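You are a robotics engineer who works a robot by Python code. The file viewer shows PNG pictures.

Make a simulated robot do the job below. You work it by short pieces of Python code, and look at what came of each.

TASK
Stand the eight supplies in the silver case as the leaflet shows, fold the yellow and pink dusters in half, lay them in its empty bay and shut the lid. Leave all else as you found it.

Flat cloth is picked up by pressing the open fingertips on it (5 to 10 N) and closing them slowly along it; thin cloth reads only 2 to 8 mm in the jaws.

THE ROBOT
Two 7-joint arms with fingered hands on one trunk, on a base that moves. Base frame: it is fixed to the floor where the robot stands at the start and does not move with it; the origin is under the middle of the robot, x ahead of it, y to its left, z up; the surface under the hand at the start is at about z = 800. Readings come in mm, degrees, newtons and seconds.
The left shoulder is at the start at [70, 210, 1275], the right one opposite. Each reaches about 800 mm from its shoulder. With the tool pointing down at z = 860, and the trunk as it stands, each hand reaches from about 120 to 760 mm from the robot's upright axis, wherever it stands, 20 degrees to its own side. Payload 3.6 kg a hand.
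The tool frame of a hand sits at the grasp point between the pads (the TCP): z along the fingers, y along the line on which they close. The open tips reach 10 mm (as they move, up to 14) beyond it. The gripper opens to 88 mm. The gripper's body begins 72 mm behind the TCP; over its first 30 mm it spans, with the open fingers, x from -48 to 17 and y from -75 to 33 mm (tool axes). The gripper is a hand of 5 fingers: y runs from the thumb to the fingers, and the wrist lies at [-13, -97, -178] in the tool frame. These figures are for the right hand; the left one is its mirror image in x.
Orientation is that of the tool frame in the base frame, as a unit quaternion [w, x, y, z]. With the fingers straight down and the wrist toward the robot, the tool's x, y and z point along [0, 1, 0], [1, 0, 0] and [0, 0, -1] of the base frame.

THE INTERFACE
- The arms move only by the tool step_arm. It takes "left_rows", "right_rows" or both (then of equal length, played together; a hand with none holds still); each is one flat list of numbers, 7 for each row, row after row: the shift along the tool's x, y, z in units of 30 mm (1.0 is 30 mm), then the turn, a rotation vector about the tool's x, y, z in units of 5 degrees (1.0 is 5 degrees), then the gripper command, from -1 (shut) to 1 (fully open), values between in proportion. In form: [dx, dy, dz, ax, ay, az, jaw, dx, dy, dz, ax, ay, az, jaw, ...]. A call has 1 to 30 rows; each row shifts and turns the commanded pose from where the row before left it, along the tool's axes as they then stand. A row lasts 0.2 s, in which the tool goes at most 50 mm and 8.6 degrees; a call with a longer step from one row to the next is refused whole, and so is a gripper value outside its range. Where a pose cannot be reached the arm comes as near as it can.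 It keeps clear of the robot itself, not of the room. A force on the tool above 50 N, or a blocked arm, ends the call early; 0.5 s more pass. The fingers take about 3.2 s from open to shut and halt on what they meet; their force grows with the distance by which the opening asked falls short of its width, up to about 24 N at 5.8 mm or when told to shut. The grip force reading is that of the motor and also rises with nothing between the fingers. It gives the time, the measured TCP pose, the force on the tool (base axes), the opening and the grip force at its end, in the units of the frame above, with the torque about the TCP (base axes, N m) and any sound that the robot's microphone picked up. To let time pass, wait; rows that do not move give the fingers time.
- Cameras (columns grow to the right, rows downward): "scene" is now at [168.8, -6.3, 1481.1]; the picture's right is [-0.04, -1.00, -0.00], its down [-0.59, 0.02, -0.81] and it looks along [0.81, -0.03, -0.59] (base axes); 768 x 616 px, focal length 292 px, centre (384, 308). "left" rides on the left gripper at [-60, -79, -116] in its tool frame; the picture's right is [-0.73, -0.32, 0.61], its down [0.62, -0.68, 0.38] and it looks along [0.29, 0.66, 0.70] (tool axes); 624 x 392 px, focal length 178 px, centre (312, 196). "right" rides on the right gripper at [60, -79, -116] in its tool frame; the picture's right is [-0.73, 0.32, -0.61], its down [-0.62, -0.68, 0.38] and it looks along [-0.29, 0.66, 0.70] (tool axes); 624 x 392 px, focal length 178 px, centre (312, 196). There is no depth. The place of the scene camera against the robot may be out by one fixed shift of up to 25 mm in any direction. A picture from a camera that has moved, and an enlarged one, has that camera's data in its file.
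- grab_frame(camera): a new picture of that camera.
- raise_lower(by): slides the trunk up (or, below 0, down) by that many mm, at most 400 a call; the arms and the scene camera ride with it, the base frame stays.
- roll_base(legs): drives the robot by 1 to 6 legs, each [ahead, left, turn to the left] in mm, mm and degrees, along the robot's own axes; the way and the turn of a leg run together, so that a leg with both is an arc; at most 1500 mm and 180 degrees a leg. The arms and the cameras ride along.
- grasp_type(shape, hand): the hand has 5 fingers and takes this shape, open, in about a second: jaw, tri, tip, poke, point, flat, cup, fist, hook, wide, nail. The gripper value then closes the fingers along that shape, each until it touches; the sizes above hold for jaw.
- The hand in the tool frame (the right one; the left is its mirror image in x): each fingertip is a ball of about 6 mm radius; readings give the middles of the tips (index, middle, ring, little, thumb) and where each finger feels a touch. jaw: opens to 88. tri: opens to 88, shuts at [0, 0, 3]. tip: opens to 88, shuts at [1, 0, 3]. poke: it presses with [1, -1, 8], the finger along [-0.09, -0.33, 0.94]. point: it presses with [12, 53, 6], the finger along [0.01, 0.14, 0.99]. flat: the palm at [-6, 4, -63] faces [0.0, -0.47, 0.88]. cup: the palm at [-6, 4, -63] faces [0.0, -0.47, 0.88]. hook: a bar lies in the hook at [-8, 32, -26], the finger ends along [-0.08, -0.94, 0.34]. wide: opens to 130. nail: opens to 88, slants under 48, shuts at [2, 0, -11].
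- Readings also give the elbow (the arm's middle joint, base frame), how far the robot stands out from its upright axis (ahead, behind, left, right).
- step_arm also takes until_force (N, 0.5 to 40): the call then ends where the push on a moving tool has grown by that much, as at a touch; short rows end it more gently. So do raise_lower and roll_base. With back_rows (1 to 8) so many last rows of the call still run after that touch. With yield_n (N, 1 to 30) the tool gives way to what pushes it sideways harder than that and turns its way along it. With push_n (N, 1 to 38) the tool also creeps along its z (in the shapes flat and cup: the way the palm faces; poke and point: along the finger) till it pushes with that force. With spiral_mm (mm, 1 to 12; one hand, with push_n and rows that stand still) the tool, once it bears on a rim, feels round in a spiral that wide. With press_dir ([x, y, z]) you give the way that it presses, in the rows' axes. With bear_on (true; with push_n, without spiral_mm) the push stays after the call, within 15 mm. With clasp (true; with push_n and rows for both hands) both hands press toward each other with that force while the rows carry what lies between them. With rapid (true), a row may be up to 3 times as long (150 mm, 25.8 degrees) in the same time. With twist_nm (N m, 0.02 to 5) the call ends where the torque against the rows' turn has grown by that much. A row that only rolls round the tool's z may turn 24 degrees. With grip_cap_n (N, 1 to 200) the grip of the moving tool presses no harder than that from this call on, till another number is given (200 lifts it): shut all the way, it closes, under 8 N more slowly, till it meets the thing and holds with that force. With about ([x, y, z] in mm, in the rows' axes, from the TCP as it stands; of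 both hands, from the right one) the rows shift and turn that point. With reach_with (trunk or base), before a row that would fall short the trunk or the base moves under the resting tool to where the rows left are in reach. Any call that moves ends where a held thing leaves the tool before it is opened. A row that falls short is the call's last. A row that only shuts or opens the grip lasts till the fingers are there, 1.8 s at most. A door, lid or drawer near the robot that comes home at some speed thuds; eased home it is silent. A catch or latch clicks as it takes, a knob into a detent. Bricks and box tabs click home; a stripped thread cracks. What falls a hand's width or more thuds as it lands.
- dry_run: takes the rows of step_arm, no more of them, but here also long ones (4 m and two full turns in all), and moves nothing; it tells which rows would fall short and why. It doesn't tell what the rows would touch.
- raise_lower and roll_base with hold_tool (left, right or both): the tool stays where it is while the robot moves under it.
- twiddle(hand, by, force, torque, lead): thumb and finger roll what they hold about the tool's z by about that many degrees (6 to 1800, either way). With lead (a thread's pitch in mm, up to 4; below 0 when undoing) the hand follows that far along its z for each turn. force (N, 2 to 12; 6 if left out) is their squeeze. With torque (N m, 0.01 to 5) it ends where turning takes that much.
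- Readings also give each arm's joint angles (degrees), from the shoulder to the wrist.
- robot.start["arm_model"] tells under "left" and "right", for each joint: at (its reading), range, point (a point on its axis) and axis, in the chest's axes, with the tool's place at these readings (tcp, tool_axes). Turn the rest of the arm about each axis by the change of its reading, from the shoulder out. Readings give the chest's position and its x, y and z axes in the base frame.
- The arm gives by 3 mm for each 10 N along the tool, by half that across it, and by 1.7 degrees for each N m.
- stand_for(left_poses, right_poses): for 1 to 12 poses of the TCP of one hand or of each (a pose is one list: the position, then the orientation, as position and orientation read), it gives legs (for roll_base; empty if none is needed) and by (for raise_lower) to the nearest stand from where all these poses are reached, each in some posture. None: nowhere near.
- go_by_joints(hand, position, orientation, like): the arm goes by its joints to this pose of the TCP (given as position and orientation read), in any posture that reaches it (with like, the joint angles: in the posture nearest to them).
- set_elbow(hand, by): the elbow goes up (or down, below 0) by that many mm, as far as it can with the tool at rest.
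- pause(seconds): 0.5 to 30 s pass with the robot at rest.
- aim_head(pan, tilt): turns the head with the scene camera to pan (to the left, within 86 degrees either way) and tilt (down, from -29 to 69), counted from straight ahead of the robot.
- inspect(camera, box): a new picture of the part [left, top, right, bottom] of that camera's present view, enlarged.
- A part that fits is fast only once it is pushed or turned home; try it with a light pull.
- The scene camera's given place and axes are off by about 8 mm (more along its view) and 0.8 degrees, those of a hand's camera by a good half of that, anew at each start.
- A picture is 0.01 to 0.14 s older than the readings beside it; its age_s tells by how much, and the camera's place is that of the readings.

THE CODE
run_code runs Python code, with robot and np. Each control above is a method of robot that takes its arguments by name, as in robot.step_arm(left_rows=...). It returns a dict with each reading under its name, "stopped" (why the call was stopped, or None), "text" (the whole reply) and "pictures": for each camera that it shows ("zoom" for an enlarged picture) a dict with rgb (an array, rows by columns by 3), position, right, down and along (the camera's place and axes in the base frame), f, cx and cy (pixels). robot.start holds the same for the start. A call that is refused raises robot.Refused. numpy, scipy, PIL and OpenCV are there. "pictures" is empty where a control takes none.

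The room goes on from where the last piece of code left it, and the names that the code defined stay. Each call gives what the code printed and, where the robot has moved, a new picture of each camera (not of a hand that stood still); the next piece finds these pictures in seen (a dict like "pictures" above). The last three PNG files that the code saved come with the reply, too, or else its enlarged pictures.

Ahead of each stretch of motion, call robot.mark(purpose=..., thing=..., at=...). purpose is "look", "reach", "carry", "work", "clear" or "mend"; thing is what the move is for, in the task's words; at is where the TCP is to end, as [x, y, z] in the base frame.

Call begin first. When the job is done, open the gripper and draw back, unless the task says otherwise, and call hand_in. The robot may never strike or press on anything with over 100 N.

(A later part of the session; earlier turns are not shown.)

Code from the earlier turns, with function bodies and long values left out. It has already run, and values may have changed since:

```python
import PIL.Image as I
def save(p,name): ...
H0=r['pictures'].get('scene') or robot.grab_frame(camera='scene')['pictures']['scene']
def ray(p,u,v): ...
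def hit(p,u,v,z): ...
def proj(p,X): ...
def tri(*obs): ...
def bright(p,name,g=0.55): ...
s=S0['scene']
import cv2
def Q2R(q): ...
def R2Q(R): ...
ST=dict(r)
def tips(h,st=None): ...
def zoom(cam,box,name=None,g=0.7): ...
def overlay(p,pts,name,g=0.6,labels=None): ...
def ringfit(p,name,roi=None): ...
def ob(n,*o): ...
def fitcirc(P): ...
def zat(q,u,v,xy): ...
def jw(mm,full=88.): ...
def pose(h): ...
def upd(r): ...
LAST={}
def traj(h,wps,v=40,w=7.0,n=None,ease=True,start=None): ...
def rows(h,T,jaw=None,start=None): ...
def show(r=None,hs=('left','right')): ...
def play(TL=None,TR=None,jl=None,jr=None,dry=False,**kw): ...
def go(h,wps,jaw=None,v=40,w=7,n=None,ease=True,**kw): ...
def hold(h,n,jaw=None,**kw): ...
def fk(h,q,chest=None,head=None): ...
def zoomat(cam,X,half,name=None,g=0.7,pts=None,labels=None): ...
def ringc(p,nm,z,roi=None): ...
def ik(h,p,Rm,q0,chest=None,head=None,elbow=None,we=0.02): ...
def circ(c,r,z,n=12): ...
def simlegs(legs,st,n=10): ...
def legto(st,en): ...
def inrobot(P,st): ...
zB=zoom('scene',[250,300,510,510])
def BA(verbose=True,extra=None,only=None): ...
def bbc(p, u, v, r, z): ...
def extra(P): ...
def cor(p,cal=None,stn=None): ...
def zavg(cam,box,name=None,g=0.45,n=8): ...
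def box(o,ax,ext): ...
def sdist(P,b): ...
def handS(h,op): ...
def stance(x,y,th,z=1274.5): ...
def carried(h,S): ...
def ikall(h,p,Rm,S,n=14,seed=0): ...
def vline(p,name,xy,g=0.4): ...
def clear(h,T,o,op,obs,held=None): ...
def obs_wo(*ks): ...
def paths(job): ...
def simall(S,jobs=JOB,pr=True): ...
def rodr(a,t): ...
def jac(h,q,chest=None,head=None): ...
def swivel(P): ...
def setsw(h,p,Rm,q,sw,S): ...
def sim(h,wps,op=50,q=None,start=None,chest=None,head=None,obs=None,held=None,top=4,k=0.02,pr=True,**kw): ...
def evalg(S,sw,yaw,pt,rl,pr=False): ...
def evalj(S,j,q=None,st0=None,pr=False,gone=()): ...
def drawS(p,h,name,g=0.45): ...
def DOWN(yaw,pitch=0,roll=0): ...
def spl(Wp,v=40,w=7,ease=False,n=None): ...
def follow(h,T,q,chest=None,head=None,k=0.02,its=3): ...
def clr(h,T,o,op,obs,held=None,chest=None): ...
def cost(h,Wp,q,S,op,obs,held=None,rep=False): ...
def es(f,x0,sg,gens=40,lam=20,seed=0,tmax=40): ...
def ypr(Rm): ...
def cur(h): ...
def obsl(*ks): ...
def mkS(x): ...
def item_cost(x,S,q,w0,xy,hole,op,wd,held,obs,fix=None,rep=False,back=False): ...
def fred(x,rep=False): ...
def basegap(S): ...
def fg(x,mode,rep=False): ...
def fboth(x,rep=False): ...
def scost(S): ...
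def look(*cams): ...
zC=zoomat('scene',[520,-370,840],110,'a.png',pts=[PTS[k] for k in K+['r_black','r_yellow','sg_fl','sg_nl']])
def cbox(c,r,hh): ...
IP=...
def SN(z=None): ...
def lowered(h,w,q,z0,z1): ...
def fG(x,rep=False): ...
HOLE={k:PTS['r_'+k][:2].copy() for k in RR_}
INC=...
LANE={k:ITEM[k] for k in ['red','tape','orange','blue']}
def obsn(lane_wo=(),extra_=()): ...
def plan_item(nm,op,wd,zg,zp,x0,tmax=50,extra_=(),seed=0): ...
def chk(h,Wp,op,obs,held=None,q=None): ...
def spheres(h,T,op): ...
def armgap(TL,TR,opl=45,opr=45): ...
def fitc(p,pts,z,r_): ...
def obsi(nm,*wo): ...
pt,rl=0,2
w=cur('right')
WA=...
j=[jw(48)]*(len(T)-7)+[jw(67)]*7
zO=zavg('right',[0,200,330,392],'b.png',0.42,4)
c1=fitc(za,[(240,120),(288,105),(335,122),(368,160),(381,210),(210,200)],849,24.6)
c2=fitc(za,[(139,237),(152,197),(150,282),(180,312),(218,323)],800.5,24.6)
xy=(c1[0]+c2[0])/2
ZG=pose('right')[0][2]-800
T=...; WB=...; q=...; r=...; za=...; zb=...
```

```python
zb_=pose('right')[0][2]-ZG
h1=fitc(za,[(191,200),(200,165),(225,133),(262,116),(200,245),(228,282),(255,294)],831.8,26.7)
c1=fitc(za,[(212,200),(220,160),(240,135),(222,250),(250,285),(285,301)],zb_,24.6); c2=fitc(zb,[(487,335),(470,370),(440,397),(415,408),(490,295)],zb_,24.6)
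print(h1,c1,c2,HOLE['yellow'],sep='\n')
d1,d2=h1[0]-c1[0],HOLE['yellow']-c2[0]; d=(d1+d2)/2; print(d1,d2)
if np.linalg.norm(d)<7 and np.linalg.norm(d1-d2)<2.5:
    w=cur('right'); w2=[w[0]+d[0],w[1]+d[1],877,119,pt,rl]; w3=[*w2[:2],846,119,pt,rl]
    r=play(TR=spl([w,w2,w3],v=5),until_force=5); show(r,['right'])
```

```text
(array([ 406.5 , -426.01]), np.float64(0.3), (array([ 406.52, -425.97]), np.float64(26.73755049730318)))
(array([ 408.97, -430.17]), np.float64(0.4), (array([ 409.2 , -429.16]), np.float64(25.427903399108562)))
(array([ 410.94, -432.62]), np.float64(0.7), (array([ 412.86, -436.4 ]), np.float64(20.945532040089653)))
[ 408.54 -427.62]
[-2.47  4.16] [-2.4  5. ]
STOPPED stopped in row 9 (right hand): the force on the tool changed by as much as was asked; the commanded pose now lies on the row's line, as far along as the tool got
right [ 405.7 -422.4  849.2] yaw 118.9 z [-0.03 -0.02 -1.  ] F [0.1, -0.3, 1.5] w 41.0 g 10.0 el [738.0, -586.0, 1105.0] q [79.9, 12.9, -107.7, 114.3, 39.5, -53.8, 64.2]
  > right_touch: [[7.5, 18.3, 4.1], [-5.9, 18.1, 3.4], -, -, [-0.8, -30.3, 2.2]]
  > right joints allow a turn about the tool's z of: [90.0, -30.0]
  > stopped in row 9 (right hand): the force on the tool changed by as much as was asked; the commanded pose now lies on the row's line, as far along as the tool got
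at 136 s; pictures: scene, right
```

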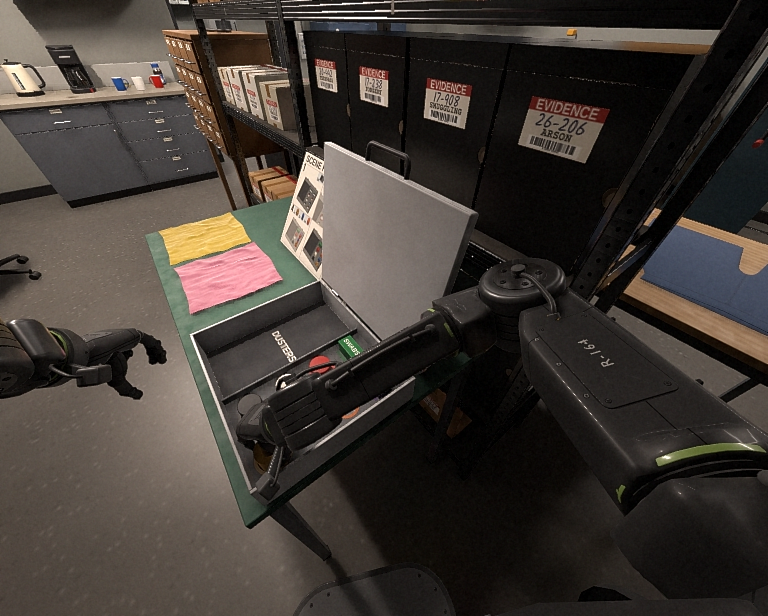

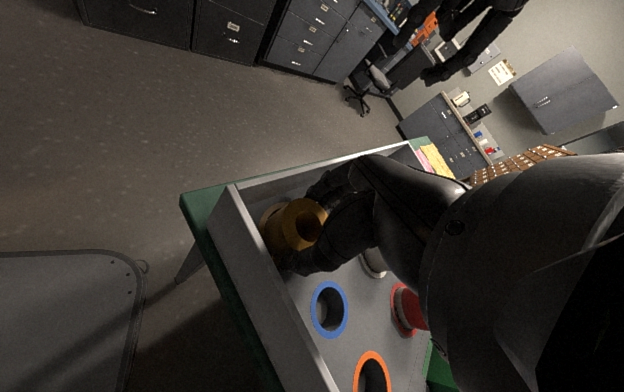

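```python
robot.mark(purpose='clear',thing='yellow tape roll (supply)',at=[408,-426,895])
w=cur('right'); w1=[w[0]+2,w[1]-3.5,*w[2:]]
r=play(TR=spl([w,w1],n=3)+spl([w,w1],n=1),jr=jw(53)); show(r,['right'])
INC['yellow']=cbox(HOLE['yellow'],25,58); LANE.pop('tape'); IP['blue']=np.array([874.3,-360.5]); IP['orange']=np.array([739.2,-434.6])
xy=IP['blue']; pt,rl=0,-2; w=cur('right')
WA=[w,[w[0]+2,w[1],893,119,0,2],[540,-490,920,125,0,2],[670,-556,895,117,0,1],[770,-552,885,100,0,0],[850,-440,890,76,pt,rl],[xy[0]-4,xy[1]-8,888,68,pt,rl],[*xy,875,68,pt,rl]]
q=chk('right',WA+[[*xy,847,68,pt,rl]],48,obsi('blue','yellow','divider','wallF'))
WB=[[*xy,847,68,pt,rl],[xy[0]-8,xy[1]-14,880,69,pt,rl],[840,-450,890,80,pt,rl],[765,-548,897,100,pt,rl],[660,-548,920,118,pt,rl],[560,-490,945,126,pt,rl],[490,-436,925,124,pt,rl],[*HOLE['blue'],893,122,pt,rl],[*HOLE['blue'],856,122,pt,rl]]
q=chk('right',WB,27,obsi('blue','divider'),[[0,0,32,17],[0,0,8,15]],q=q)
T=spl(WA,ease=True); r=play(TR=T,dry=True)
```

```text
right [ 408.5 -426.   848.8] yaw 118.9 z [-0.03 -0.02 -1.  ] F [-0.2, -0.3, 0.6] w 54.1 g 0.0 el [741.0, -588.0, 1105.0] q [79.8, 13.6, -107.8, 115.2, 39.1, -54.0, 64.3]
  > right joints allow a turn about the tool's z of: [90.0, -30.0]
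   n 19 err 2 jm [ 74.  38.  28.   5.  95.  25. 109.] dq 10 q [  85.   47. -109.   81.   59.  -39.   48.] el [ 850. -722. 1139.] 
       [(15, 'wallR', 'tip', 0), (17, 'beam', 'mcp', 18), (19, 'lid', 'knk', 9), (39, 'wallB', 'knk', 9), (40, 'black', 'tip', 0)]
   n 17 err 2 jm [ 78.  50.  35.   3.  98.  27. 123.] dq 9 q [  78.   27. -104.  120.   42.  -52.   49.] el [ 792. -636. 1102.] 
       [(11, 'wallR', 'thumb', 16), (21, 'lid', 'mcp', 8), (21, 'yellow', 'knk', 16), (25, 'beam', 'mcp', 0), (34, 'white', 'knk', 16)]
20 every row is in reach
right fingertips at the last pose, as now bent (base frame): [[878.0, -327.0, 868.0], [892.0, -333.0, 870.0], [889.0, -373.0, 923.0], [898.0, -377.0, 929.0], [861.0, -391.0, 871.0]]
at 137 s; pictures: scene, right
```

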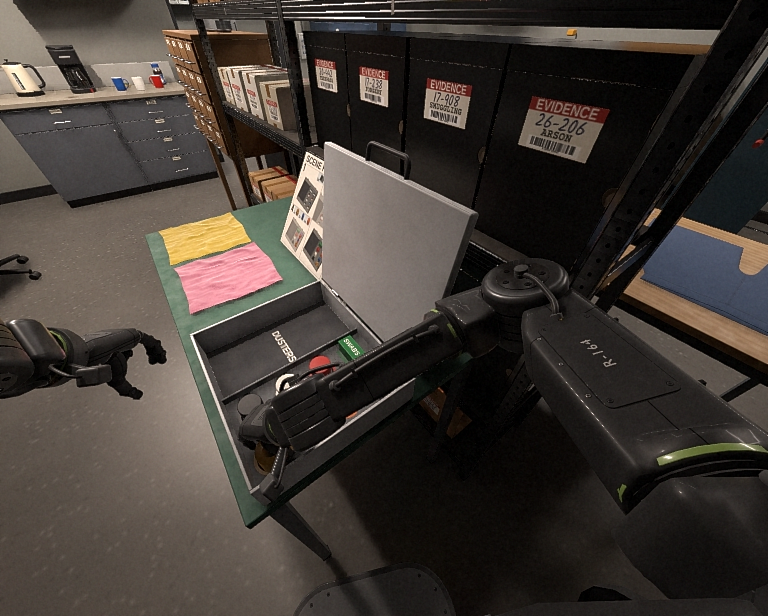

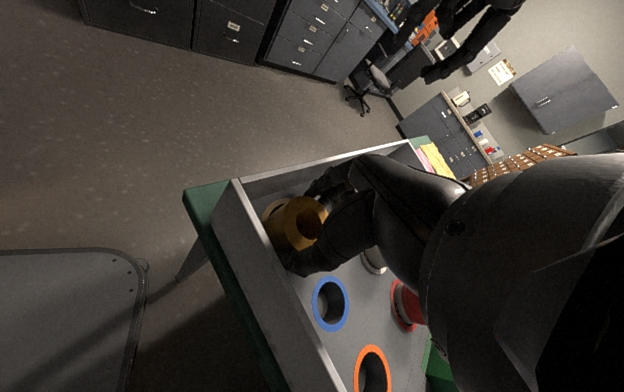

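```python
WA[1][2]=897; WA[-1][2]=878; WA[-2][2]=892; WA[-3][2]=895
T=spl(WA,ease=True); j=[jw(53)]*5+[jw(47)]*(len(T)-5)
robot.mark(purpose='reach',thing='blue tube (supply)',at=[874.3,-360.5,847])
r=play(TR=T,jr=j); show(r,['right'])
za=zoomat('right',[*xy,855],75,'a.png',g=0.45,pts=circ(xy,14.7,858)+list(tips('right')))
```

```text
right [ 874.2 -359.7  876. ] yaw 68.1 z [ 0.03 -0.01 -1.  ] F [-0.5, -0.8, 1.0] w 47.5 g 0.0 el [854.0, -726.0, 1165.0] q [92.4, 47.6, -114.5, 84.0, 63.7, -39.1, 48.6]
  > right joints allow a turn about the tool's z of: [100.0, -10.0]
at 142 s; pictures: scene, right, a.png
```

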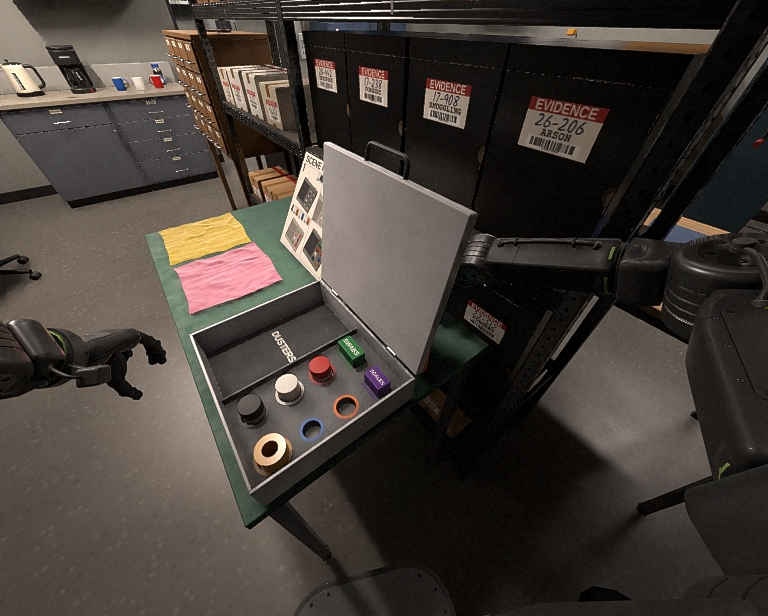

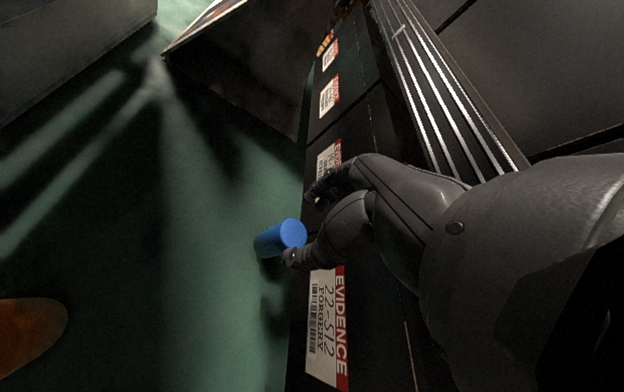

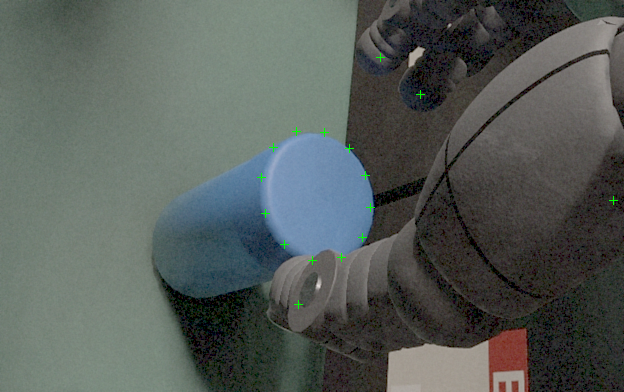

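```python
c1=fitc(za,[(285,140),(312,133),(345,146),(367,180),(373,210),(262,195)],858,14.6); c2=fitc(za,[(152,245),(162,215),(160,277),(180,293),(205,297)],800.5,14.6); print(c1,c2)
xy=(c1[0]+c2[0])/2; fw=np.array([np.cos(np.radians(68)),np.sin(np.radians(68))])
r=play(TR=spl([cur('right'),[*(xy+1.5*fw),847,68,pt,rl]],v=10),until_force=7); show(r,['right'])
r=hold('right',1,jaw=-1,grip_cap_n=8); r=hold('right',2); show(r,['right'])
ZG=pose('right')[0][2]-800
if 17<ST['right_width']<32:
    WB=[cur('right'),[xy[0]-8,xy[1]-14,882,69,pt,rl],[840,-450,897,80,pt,rl],[765,-548,905,100,pt,rl],[660,-548,925,118,pt,rl],[560,-490,948,126,pt,rl],[490,-436,928,124,pt,rl],[HOLE['blue'][0]-1.5,HOLE['blue'][1]+2,893,122,pt,rl]]
    q=chk('right',WB+[[*HOLE['blue'],856,122,pt,rl]],27,obsi('blue','divider'),[[0,0,32,17],[0,0,8,15]])
    T=spl(WB,ease=True); r=play(TR=T,dry=True)
    if 'every row' in r['text']:
        robot.mark(purpose='carry',thing='blue tube (supply)',at=[480.6,-429,856])
        r=play(TR=T); show(r,['right'])
        za=zoomat('right',[*HOLE['blue'],850],75,'a.png',g=0.55,pts=circ(HOLE['blue'],16.6,831.8))
        zb=zoomat('scene',[*HOLE['blue'],850],64,'b.png',g=0.6,pts=circ(HOLE['blue'],16.6,831.8))
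        zc_=zoomat('left',[*HOLE['blue'],850],80,'c.png',g=0.5,pts=circ(HOLE['blue'],16.6,831.8))
```

```text
(array([ 874.86, -361.04]), np.float64(0.4), (array([ 874.86, -361.3 ]), np.float64(14.83381653823524))) (array([ 874.9 , -361.81]), np.float64(0.4), (array([ 873.91, -362.66]), np.float64(13.57320681519883)))
right [ 874.9 -359.5  846.9] yaw 68.1 z [ 0.04 -0.01 -1.  ] F [-0.6, -0.1, 0.5] w 47.5 g 0.2 el [851.0, -720.0, 1150.0] q [88.5, 46.2, -114.4, 81.7, 59.5, -36.8, 51.2]
  > right joints allow a turn about the tool's z of: [100.0, -10.0]
right [ 874.9 -359.6  846.7] yaw 68.1 z [ 0.04 -0.01 -1.  ] F [-0.5, -0.1, 0.5] w 21.6 g 7.7 el [851.0, -720.0, 1149.0] q [88.5, 46.3, -114.4, 81.7, 59.5, -36.8, 51.2]
  > left_mean force: [0.74, -0.12, 0.11]
  > right_mean force: [-0.32, -0.17, 0.55]
  > right_touch: [[7.0, 12.2, 4.6], [-6.1, 12.5, 2.7], -, -, [0.1, -16.5, 3.0]]
  > right joints allow a turn about the tool's z of: [100.0, -10.0]
   n 17 err 2 jm [ 72.  49.  30.   2.  97.  29. 120.] dq 9 q [  81.   26. -107.  120.   41.  -50.   52.] el [ 791. -630. 1114.] 
       [(11, 'wallR', 'thumb', 16), (21, 'lid', 'mcp', 8), (21, 'yellow', 'knk', 16), (24, 'beam', 'mcp', 0), (34, 'white', 'knk', 16)]
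18 every row is in reach
right fingertips at the last pose, as now bent (base frame): [[464.0, -418.0, 889.0], [477.0, -410.0, 891.0], [498.0, -421.0, 948.0], [506.0, -416.0, 953.0], [490.0, -444.0, 890.0]]
right [ 478.8 -426.7  893.6] yaw 121.9 z [ 0.03  0.02 -1.  ] F [-0.6, -0.4, 0.6] w 21.2 g 7.9 el [791.0, -624.0, 1156.0] q [89.5, 25.4, -108.5, 122.2, 47.4, -49.8, 54.4]
  > right_touch: [[5.9, 11.9, 3.9], [-4.9, 12.8, 3.3], -, -, [-0.9, -16.3, 2.5]]
  > right joints allow a turn about the tool's z of: [120.0, -20.0]
at 151 s; pictures: scene, right, a.png, b.png, c.png
```

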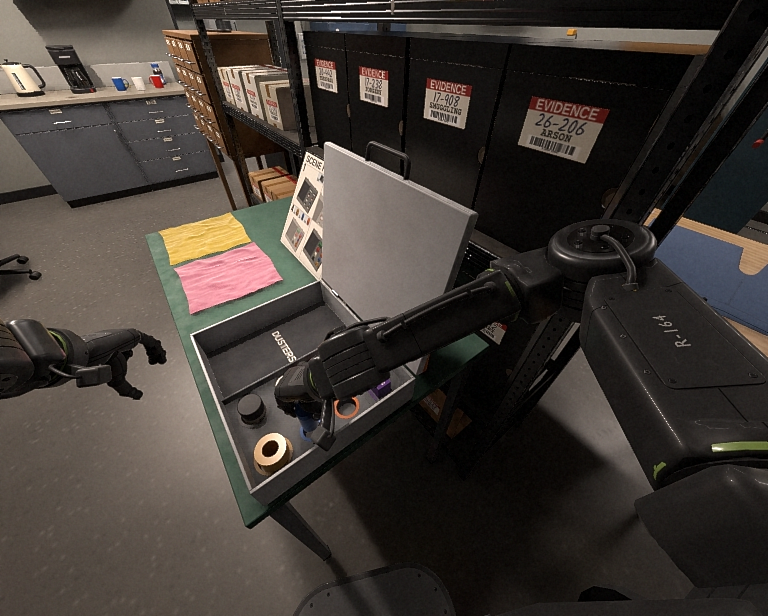

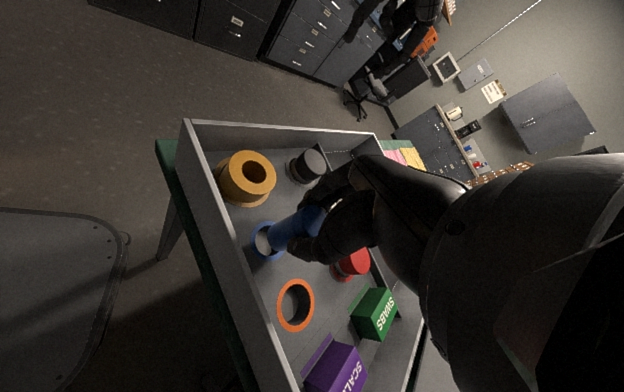

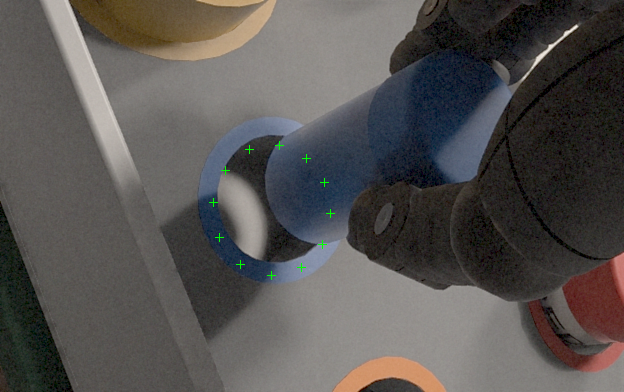

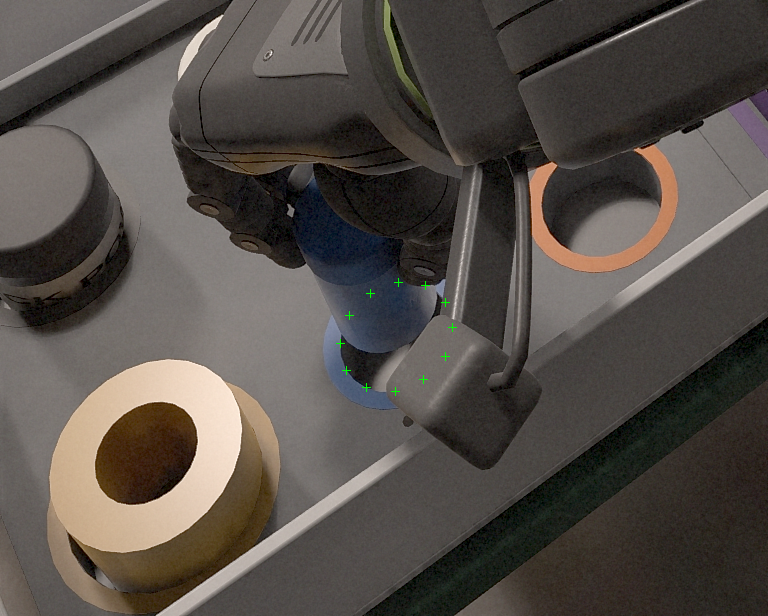

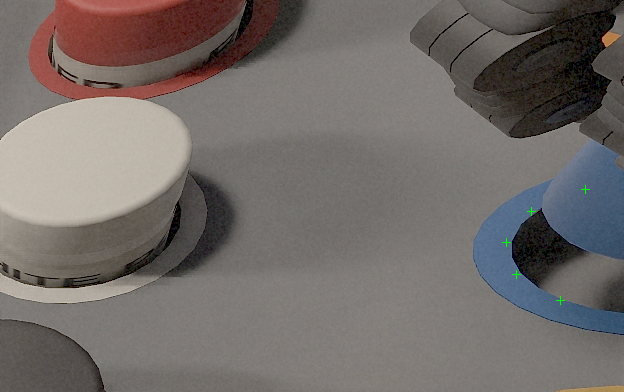

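```python
zb_=pose('right')[0][2]-ZG
h1=fitc(za,[(217,200),(226,163),(250,140),(278,135),(225,233),(248,256),(280,261),(312,249)],831.8,16.6)
c1=fitc(za,[(265,185),(272,155),(290,133),(272,215),(292,237),(320,244)],zb_,14.6); c2=fitc(zb,[(335,322),(350,344),(378,353),(408,345),(430,322),(437,300)],zb_,14.6)
print(h1,c1,c2,HOLE['blue'],sep='\n')
d1,d2=h1[0]-c1[0],HOLE['blue']-c2[0]; d=(d1+d2)/2; print(d1,d2)
if np.linalg.norm(d)<7 and np.linalg.norm(d1-d2)<2.5:
    w=cur('right'); w2=[w[0]+d[0],w[1]+d[1],883,122,pt,rl]; w3=[*w2[:2],853,122,pt,rl]
    r=play(TR=spl([w,w2,w3],v=5),until_force=5); show(r,['right'])
```

```text
(array([ 478.38, -427.08]), np.float64(0.5), (array([ 478.37, -427.18]), np.float64(16.504427506214046)))
(array([ 479.63, -423.87]), np.float64(0.3), (array([ 479.61, -423.95]), np.float64(14.533758028415532)))
(array([ 481.58, -426.29]), np.float64(0.4), (array([ 481.77, -425.86]), np.float64(14.965719229711134)))
[ 480.64 -429.  ]
[-1.25 -3.21] [-0.94 -2.71]
STOPPED stopped in row 9 (right hand): the force on the tool changed by as much as was asked; the commanded pose now lies on the row's line, as far along as the tool got
right [ 477.3 -429.8  856.2] yaw 121.9 z [ 0.03  0.02 -1.  ] F [-0.2, -0.3, 1.5] w 21.4 g 8.3 el [788.0, -625.0, 1126.0] q [83.7, 24.8, -110.1, 120.2, 40.1, -49.5, 55.6]
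  > right_touch: [[5.9, 11.9, 3.6], [-5.0, 12.0, 3.6], -, -, [0.4, -15.6, 1.4]]
  > right joints allow a turn about the tool's z of: [120.0, -30.0]
  > stopped in row 9 (right hand): the force on the tool changed by as much as was asked; the commanded pose now lies on the row's line, as far along as the tool got
at 154 s; pictures: scene, right
```

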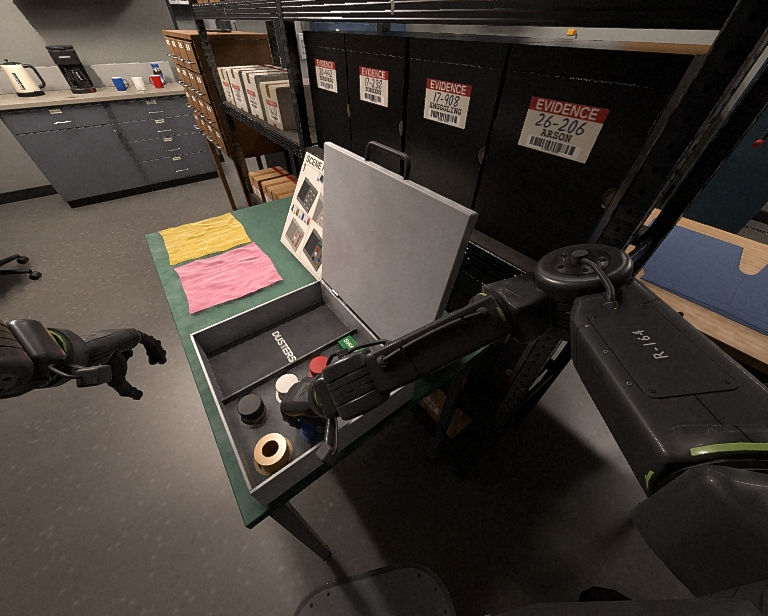

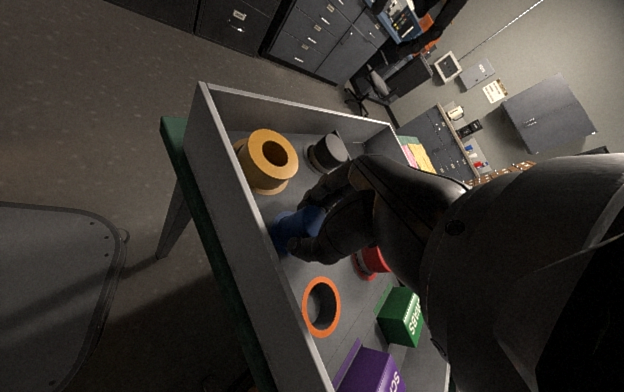

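```python
robot.mark(purpose='clear',thing='blue tube (supply)',at=[478,-430,900])
r=hold('right',1,jaw=jw(40)); show(r,['right'])
INC['blue']=cbox(HOLE['blue'],15,68); LANE.pop('blue')
xy=IP['orange']; pt,rl=2,7; w=cur('right')
WA=[w,[w[0]+2,w[1],902,122,0,0],[580,-495,920,124,0,2],[675,-555,895,116,1,4],[750,-545,885,106,2,6],[752,-470,885,103,pt,rl],[*xy,875,103,pt,rl]]
q=chk('right',WA+[[*xy,845,103,pt,rl]],52,obsi('orange','blue','divider'))
WB=[[*xy,845,103,pt,rl],[xy[0]+8,xy[1]-15,878,103,pt,rl],[748,-545,895,106,pt,rl],[668,-552,922,116,pt,rl],[590,-490,946,124,pt,rl],[558,-438,925,122,pt,rl],[*HOLE['orange'],892,120,pt,rl],[*HOLE['orange'],854,120,pt,rl]]
q=chk('right',WB,30,obsi('orange','divider'),[[0,0,28,19],[0,0,8,17]],q=q)
T=spl(WA,v=36,ease=True); r=play(TR=T,dry=True)
```

```text
right [ 478.5 -429.9  855.7] yaw 121.9 z [ 0.03  0.02 -1.  ] F [-0.5, -0.5, 0.8] w 40.6 g 0.1 el [789.0, -626.0, 1125.0] q [83.6, 25.0, -110.2, 120.2, 40.0, -49.3, 55.5]
  > left_mean force: [0.29, -0.24, 0.13]
  > right_mean force: [-0.28, -0.34, 1.28]
  > right joints allow a turn about the tool's z of: [120.0, -30.0]
   n 13 err 0 jm [ 72.  50.  26.   7.  79.  32. 119.] dq 9 q [  89.   58. -117.  105.   81.  -23.   12.] el [ 866. -777. 1152.] 
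       [(15, 'lid', 'knk', 7), (16, 'wallR', 'tip', 0), (31, 'table', 'tip', 12), (36, 'wallB', 'knk', 12), (36, 'yellow', 'tip', 0)]
   n 12 err 1 jm [ 73.  64.  30.   8.  76.  42. 137.] dq 9 q [  83.   41. -109.  116.   58.  -34.   35.] el [ 834. -691. 1126.] 
       [(10, 'wallR', 'thumb', 11), (19, 'lid', 'wrist', 11), (30, 'blue', 'knk', 11), (30, 'table', 'held', 0), (31, 'purple', 'thumb', 11)]
16 every row is in reach
right fingertips at the last pose, as now bent (base frame): [[725.0, -411.0, 873.0], [739.0, -407.0, 872.0], [766.0, -436.0, 918.0], [776.0, -435.0, 922.0], [744.0, -461.0, 871.0]]
at 155 s; pictures: scene, right
```

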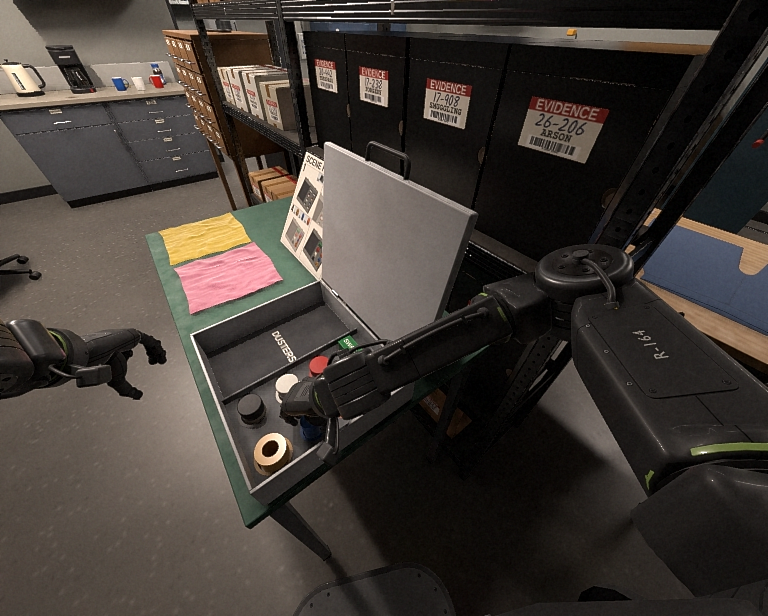

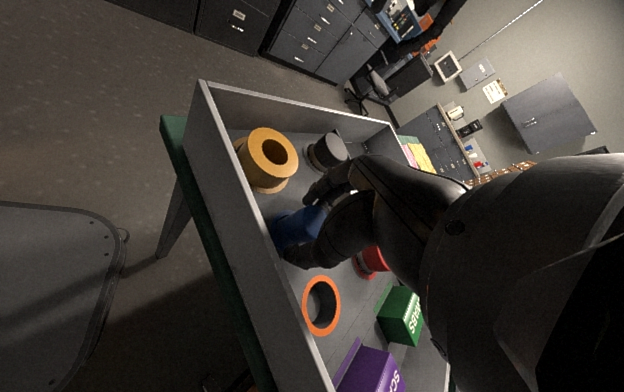

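```python
robot.mark(purpose='reach',thing='orange tube (supply)',at=[739.2,-434.6,845])
j=[jw(40)]*(len(T)-6)+[jw(52)]*6
r=play(TR=T,jr=j); show(r,['right'])
za=zoomat('right',[*xy,855],75,'a.png',g=0.42,pts=circ(xy,17,856)+list(tips('right')))
```

```text
right [ 739.4 -434.5  874.9] yaw 102.9 z [-0.13  0.01 -0.99] F [0.4, -0.8, 0.8] w 50.8 g 0.1 el [869.0, -783.0, 1173.0] q [96.2, 58.4, -120.5, 107.8, 83.7, -25.4, 13.0]
  > right joints allow a turn about the tool's z of: [0.0, 0.0]
at 160 s; pictures: scene, right, a.png
```

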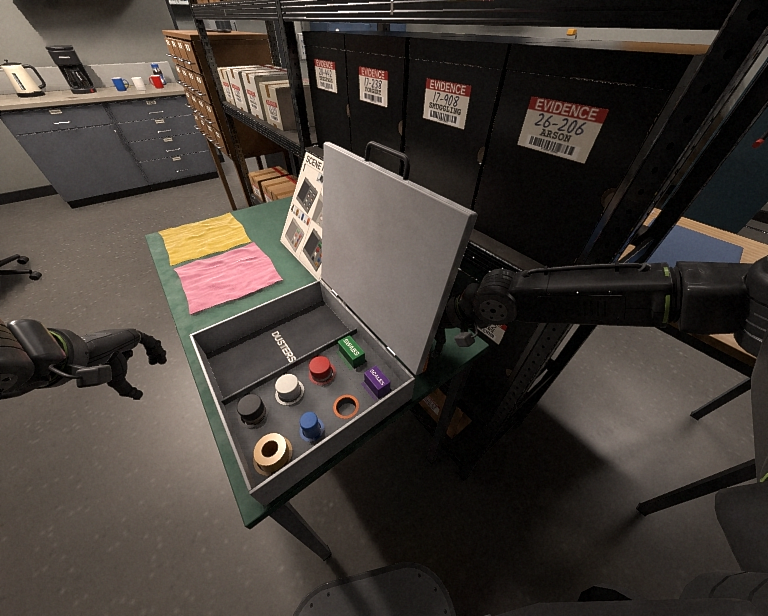

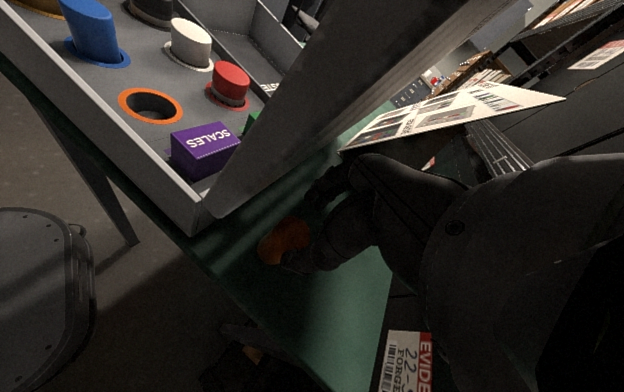

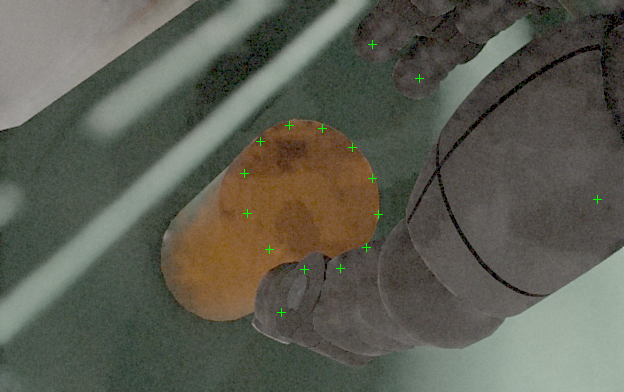

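```python
c1=fitc(za,[(268,128),(300,119),(338,132),(368,163),(379,200),(372,238)],856,17); c2=fitc(za,[(161,260),(170,225),(170,293),(195,315),(225,320)],800.5,17); print(c1,c2)
xy=(c1[0]+c2[0])/2; fw=np.array([np.cos(np.radians(103)),np.sin(np.radians(103))])
r=play(TR=spl([cur('right'),[*(xy+2*fw),845,103,pt,rl]],v=10),until_force=7); show(r,['right'])
r=hold('right',1,jaw=-1,grip_cap_n=8); r=hold('right',2); show(r,['right'])
ZG=pose('right')[0][2]-800
if 22<ST['right_width']<37:
    WB=[cur('right'),[xy[0]+8,xy[1]-15,878,103,pt,rl],[748,-545,895,106,pt,rl],[668,-552,922,116,pt,rl],[590,-490,946,124,pt,rl],[556,-436,925,122,pt,rl],[HOLE['orange'][0]-2.5,HOLE['orange'][1]+2.5,891,120,pt,rl]]
    T=spl(WB,v=36,ease=True); r=play(TR=T,dry=True)
    if 'every row' in r['text']:
        robot.mark(purpose='carry',thing='orange tube (supply)',at=[553,-430.3,854])
        r=play(TR=T); show(r,['right'])
        za=zoomat('right',[*HOLE['orange'],850],75,'a.png',g=0.55,pts=circ(HOLE['orange'],19.2,831.8))
        zb=zoomat('scene',[*HOLE['orange'],850],64,'b.png',g=0.6,pts=circ(HOLE['orange'],19.2,831.8))
```

```text
(array([ 738.73, -433.46]), np.float64(0.5), (array([ 738.71, -434.18]), np.float64(17.567806059799224))) (array([ 738.83, -434.07]), np.float64(0.2), (array([ 738.66, -434.67]), np.float64(16.504152246880935)))
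right [ 737.5 -431.4  844.8] yaw 102.9 z [-0.13  0.01 -0.99] F [0.1, -0.3, 1.2] w 50.8 g 0.1 el [867.0, -771.0, 1159.0] q [91.8, 56.1, -120.7, 104.9, 80.2, -22.1, 14.7]
  > right joints allow a turn about the tool's z of: [0.0, 0.0]
right [ 737.4 -431.4  844.9] yaw 102.9 z [-0.13  0.01 -0.99] F [0.3, -0.4, 1.9] w 26.1 g 8.2 el [867.0, -771.0, 1159.0] q [91.8, 56.1, -120.7, 104.9, 80.1, -22.1, 14.8]
  > left_mean force: [0.38, -0.16, 0.34]
  > right_mean force: [-0.01, -0.47, 1.57]
  > right_touch: [[5.4, 15.1, 2.7], [-6.1, 14.8, 4.2], -, -, [0.5, -17.3, 2.5]]
  > right joints allow a turn about the tool's z of: [0.0, 0.0]
15 every row is in reach
right fingertips at the last pose, as now bent (base frame): [[534.0, -416.0, 888.0], [546.0, -409.0, 886.0], [577.0, -421.0, 941.0], [586.0, -417.0, 944.0], [561.0, -448.0, 887.0]]
right [ 549.8 -428.3  890.4] yaw 120.4 z [-0.13 -0.03 -0.99] F [0.0, 0.2, 0.2] w 25.9 g 8.1 el [835.0, -685.0, 1167.0] q [92.7, 39.2, -113.6, 119.2, 62.6, -32.4, 38.1]
  > right_touch: [[5.5, 15.6, 3.2], [-6.3, 15.5, 4.3], -, -, [-0.1, -18.4, 2.6]]
  > right joints allow a turn about the tool's z of: [170.0, -10.0]
at 167 s; pictures: scene, right, a.png, b.png
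```

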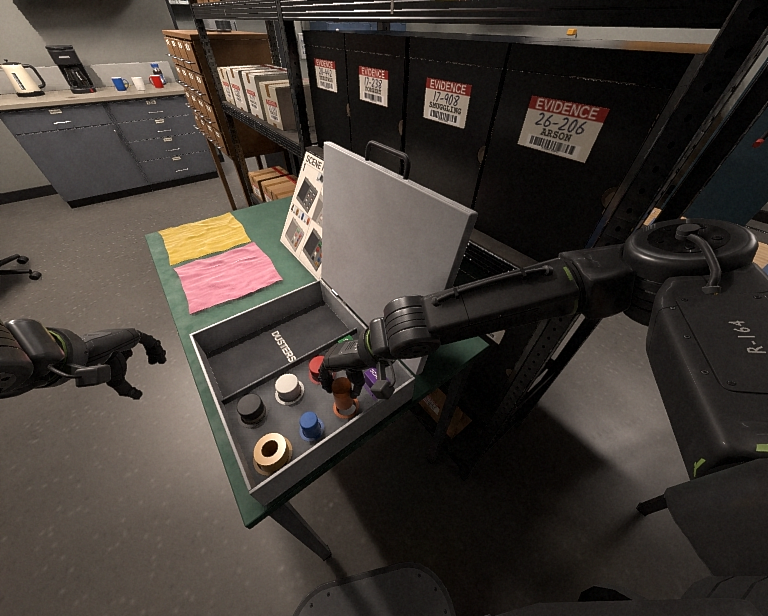

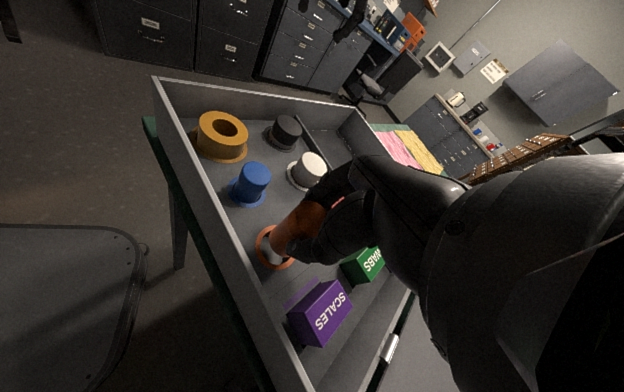

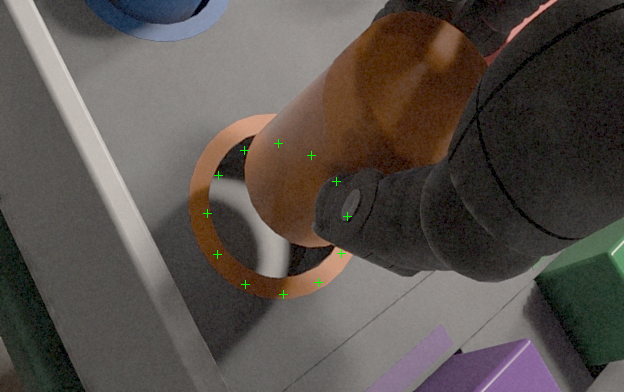

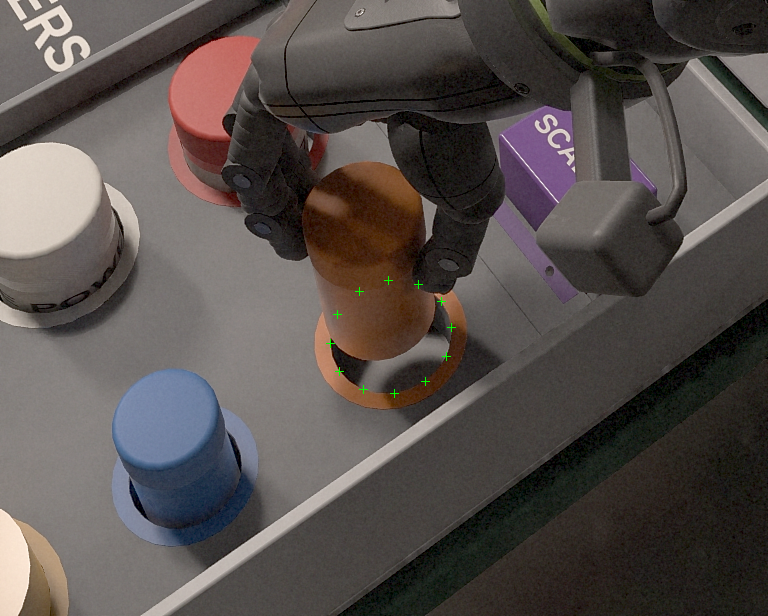

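```python
zb_=pose('right')[0][2]-ZG
h1=fitc(za,[(208,205),(218,165),(245,137),(220,245),(248,271),(280,278),(310,269),(334,247)],831.8,19.2)
c1=fitc(za,[(245,175),(250,145),(254,205),(275,232),(305,246),(325,246)],zb_,17); c2=fitc(zb,[(324,322),(340,347),(375,360),(405,352),(428,330),(436,305)],zb_,17)
print(h1,c1,c2,HOLE['orange'],sep='\n')
d1,d2=h1[0]-c1[0],HOLE['orange']-c2[0]; d=(d1+d2)/2; print(d1,d2)
if np.linalg.norm(d)<7 and np.linalg.norm(d1-d2)<2.5:
    w=cur('right'); w2=[w[0]+d[0],w[1]+d[1],881,120.3,pt,rl]; w3=[*w2[:2],851,120.3,pt,rl]
    r=play(TR=spl([w,w2,w3],v=5),until_force=5); show(r,['right'])
```

```text
(array([ 549.87, -428.48]), np.float64(0.5), (array([ 549.95, -428.82]), np.float64(18.89295212917917)))
(array([ 549.09, -425.19]), np.float64(0.3), (array([ 548.95, -424.31]), np.float64(17.706878219380318)))
(array([ 552.21, -427.32]), np.float64(0.6), (array([ 552.54, -426.69]), np.float64(17.55694929628158)))
[ 553.03 -430.26]
[ 0.78 -3.3 ] [ 0.82 -2.94]
STOPPED stopped in row 9 (right hand): the force on the tool changed by as much as was asked; the commanded pose now lies on the row's line, as far along as the tool got
right [ 551.  -431.6  854.6] yaw 120.4 z [-0.12 -0.03 -0.99] F [0.1, -0.6, 1.2] w 25.7 g 7.6 el [834.0, -685.0, 1141.0] q [86.8, 39.0, -113.8, 117.0, 56.1, -31.1, 39.3]
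  > right_touch: [[4.1, 16.5, 3.6], [-5.2, 15.4, 4.1], -, -, [-0.6, -18.6, 2.7]]
  > right joints allow a turn about the tool's z of: [170.0, -10.0]
  > stopped in row 9 (right hand): the force on the tool changed by as much as was asked; the commanded pose now lies on the row's line, as far along as the tool got
at 170 s; pictures: scene, right
```

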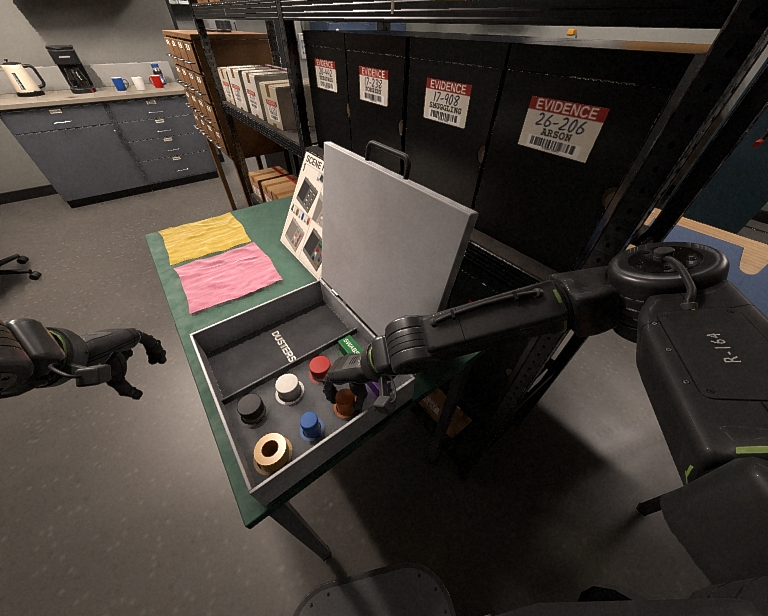

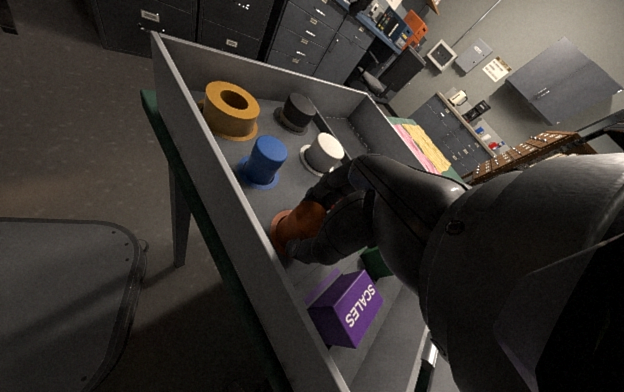

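```python
robot.mark(purpose='clear',thing='orange tube (supply)',at=[551,-432,905])
r=hold('right',1,jaw=jw(44)); show(r,['right'])
def rectify(p,x0,x1,y0,y1,z,sc=1.5,g=0.7):
    q=cor(p); xs=np.arange(x1,x0,-1/sc); ys=np.arange(y1,y0,-1/sc); Yg,Xg=np.meshgrid(ys,xs)
    P=np.stack([Xg,Yg,np.full_like(Xg,z)],-1)-q['position']; d=P@q['along']; d=np.where(d>1,d,1e-3)
    u=q['cx']+q['f']*(P@q['right'])/d-.5; v=q['cy']+q['f']*(P@q['down'])/d-.5
    im=cv2.remap(np.asarray(p['rgb']).astype('float32'),u.astype('float32'),v.astype('float32'),cv2.INTER_LINEAR)
    return (255*(im.clip(0,255)/255)**g).astype('uint8')
def grid(im,x0,x1,y0,y1,sc,step=50):
    im=im.copy()
    for x in range(int(np.ceil(x0/step))*step,int(x1),step):
        v=int((x1-x)*sc); cv2.line(im,(0,v),(8,v),(255,255,255),1); cv2.putText(im,str(x),(10,v+4),0,0.35,(255,255,255),1)
        for y in range(int(np.ceil(y0/step))*step,int(y1),step): cv2.circle(im,(int((y1-y)*sc),v),1,(0,0,255),-1)
    for y in range(int(np.ceil(y0/step))*step,int(y1),step):
        u=int((y1-y)*sc); cv2.putText(im,str(y),(u-12,12),0,0.35,(255,255,255),1)
    return im
def cmask(im,col):
    hsv=cv2.cvtColor(im,cv2.COLOR_RGB2HSV).astype(int); H,S_,V=hsv[...,0],hsv[...,1],hsv[...,2]
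    m=((H>15)&(H<35)&(S_>90)&(V>50)) if col=='yellow' else (((H>160)|(H<6))&(S_>45)&(V>60))
    m=cv2.morphologyEx(m.astype('uint8'),cv2.MORPH_OPEN,np.ones((3,3)))
    n,lab,st_,_=cv2.connectedComponentsWithStats(m); return (lab==1+st_[1:,4].argmax()).astype('uint8') if n>1 else m
def outline(p,col,bx,z,sc=1.5):
    im=rectify(p,*bx,z,sc,1); m=cmask(im,col); c=max(cv2.findContours(m,cv2.RETR_EXTERNAL,cv2.CHAIN_APPROX_NONE)[0],key=len)[:,0]
    return np.c_[bx[1]-c[:,1]/sc,bx[3]-c[:,0]/sc],m.sum()/sc**2
def corners(P): return np.array([P[(P@d).argmax()] for d in [(1,1),(1,-1),(-1,-1),(-1,1)]])
bx=(320,700,0,620)
for col in ('yellow','pink'):
    for p in (s,H0):
        P,A_=outline(p,col,bx,803); C4=corners(P); print(col,C4.round(0).tolist(),np.linalg.norm(C4-np.roll(C4,1,0),axis=1).round(0),round(A_))
I.fromarray(grid(rectify(s,*bx,803),*bx,1.5)).save('a.png')
zDu=zoom('scene',[145,200,295,320],'b.png')
q_=cor(zB); print('bay',[hit(q_,u,v,808).round(0) for u,v in [(73,142),(381,83)]],'divider',hit(q_,61,276,844),hit(q_,428,197,844),zat(cor(zC),513,101,hit(q_,428,197,844)[:2]))
```

```text
right [ 550.9 -431.8  854.4] yaw 120.4 z [-0.12 -0.03 -0.99] F [0.0, -0.4, 0.7] w 44.6 g 0.1 el [834.0, -685.0, 1141.0] q [86.7, 39.0, -113.8, 117.0, 56.0, -31.1, 39.4]
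  > left_mean force: [0.59, -0.4, 0.22]
  > right_mean force: [0.01, -0.5, 0.89]
  > right joints allow a turn about the tool's z of: [170.0, -10.0]
yellow [[644.0, 562.0], [634.0, 309.0], [381.0, 316.0], [393.0, 569.0]] [251. 254. 253. 254.] 65396
yellow [[647.0, 559.0], [631.0, 305.0], [381.0, 317.0], [391.0, 567.0]] [256. 255. 251. 250.] 65443
pink [[640.0, 286.0], [629.0, 37.0], [379.0, 47.0], [386.0, 295.0]] [254. 249. 250. 248.] 63585
pink [[640.0, 287.0], [629.0, 37.0], [378.0, 47.0], [386.0, 295.0]] [254. 250. 251. 247.] 63710
bay [array([ 375., -116.,  808.]), array([ 678., -122.,  808.])] divider [ 372.07 -281.8   844.  ] [ 673.67 -289.7   844.  ] [ 674.65 -290.27  842.6 ]
at 171 s; pictures: scene, right, a.png, b.png
```

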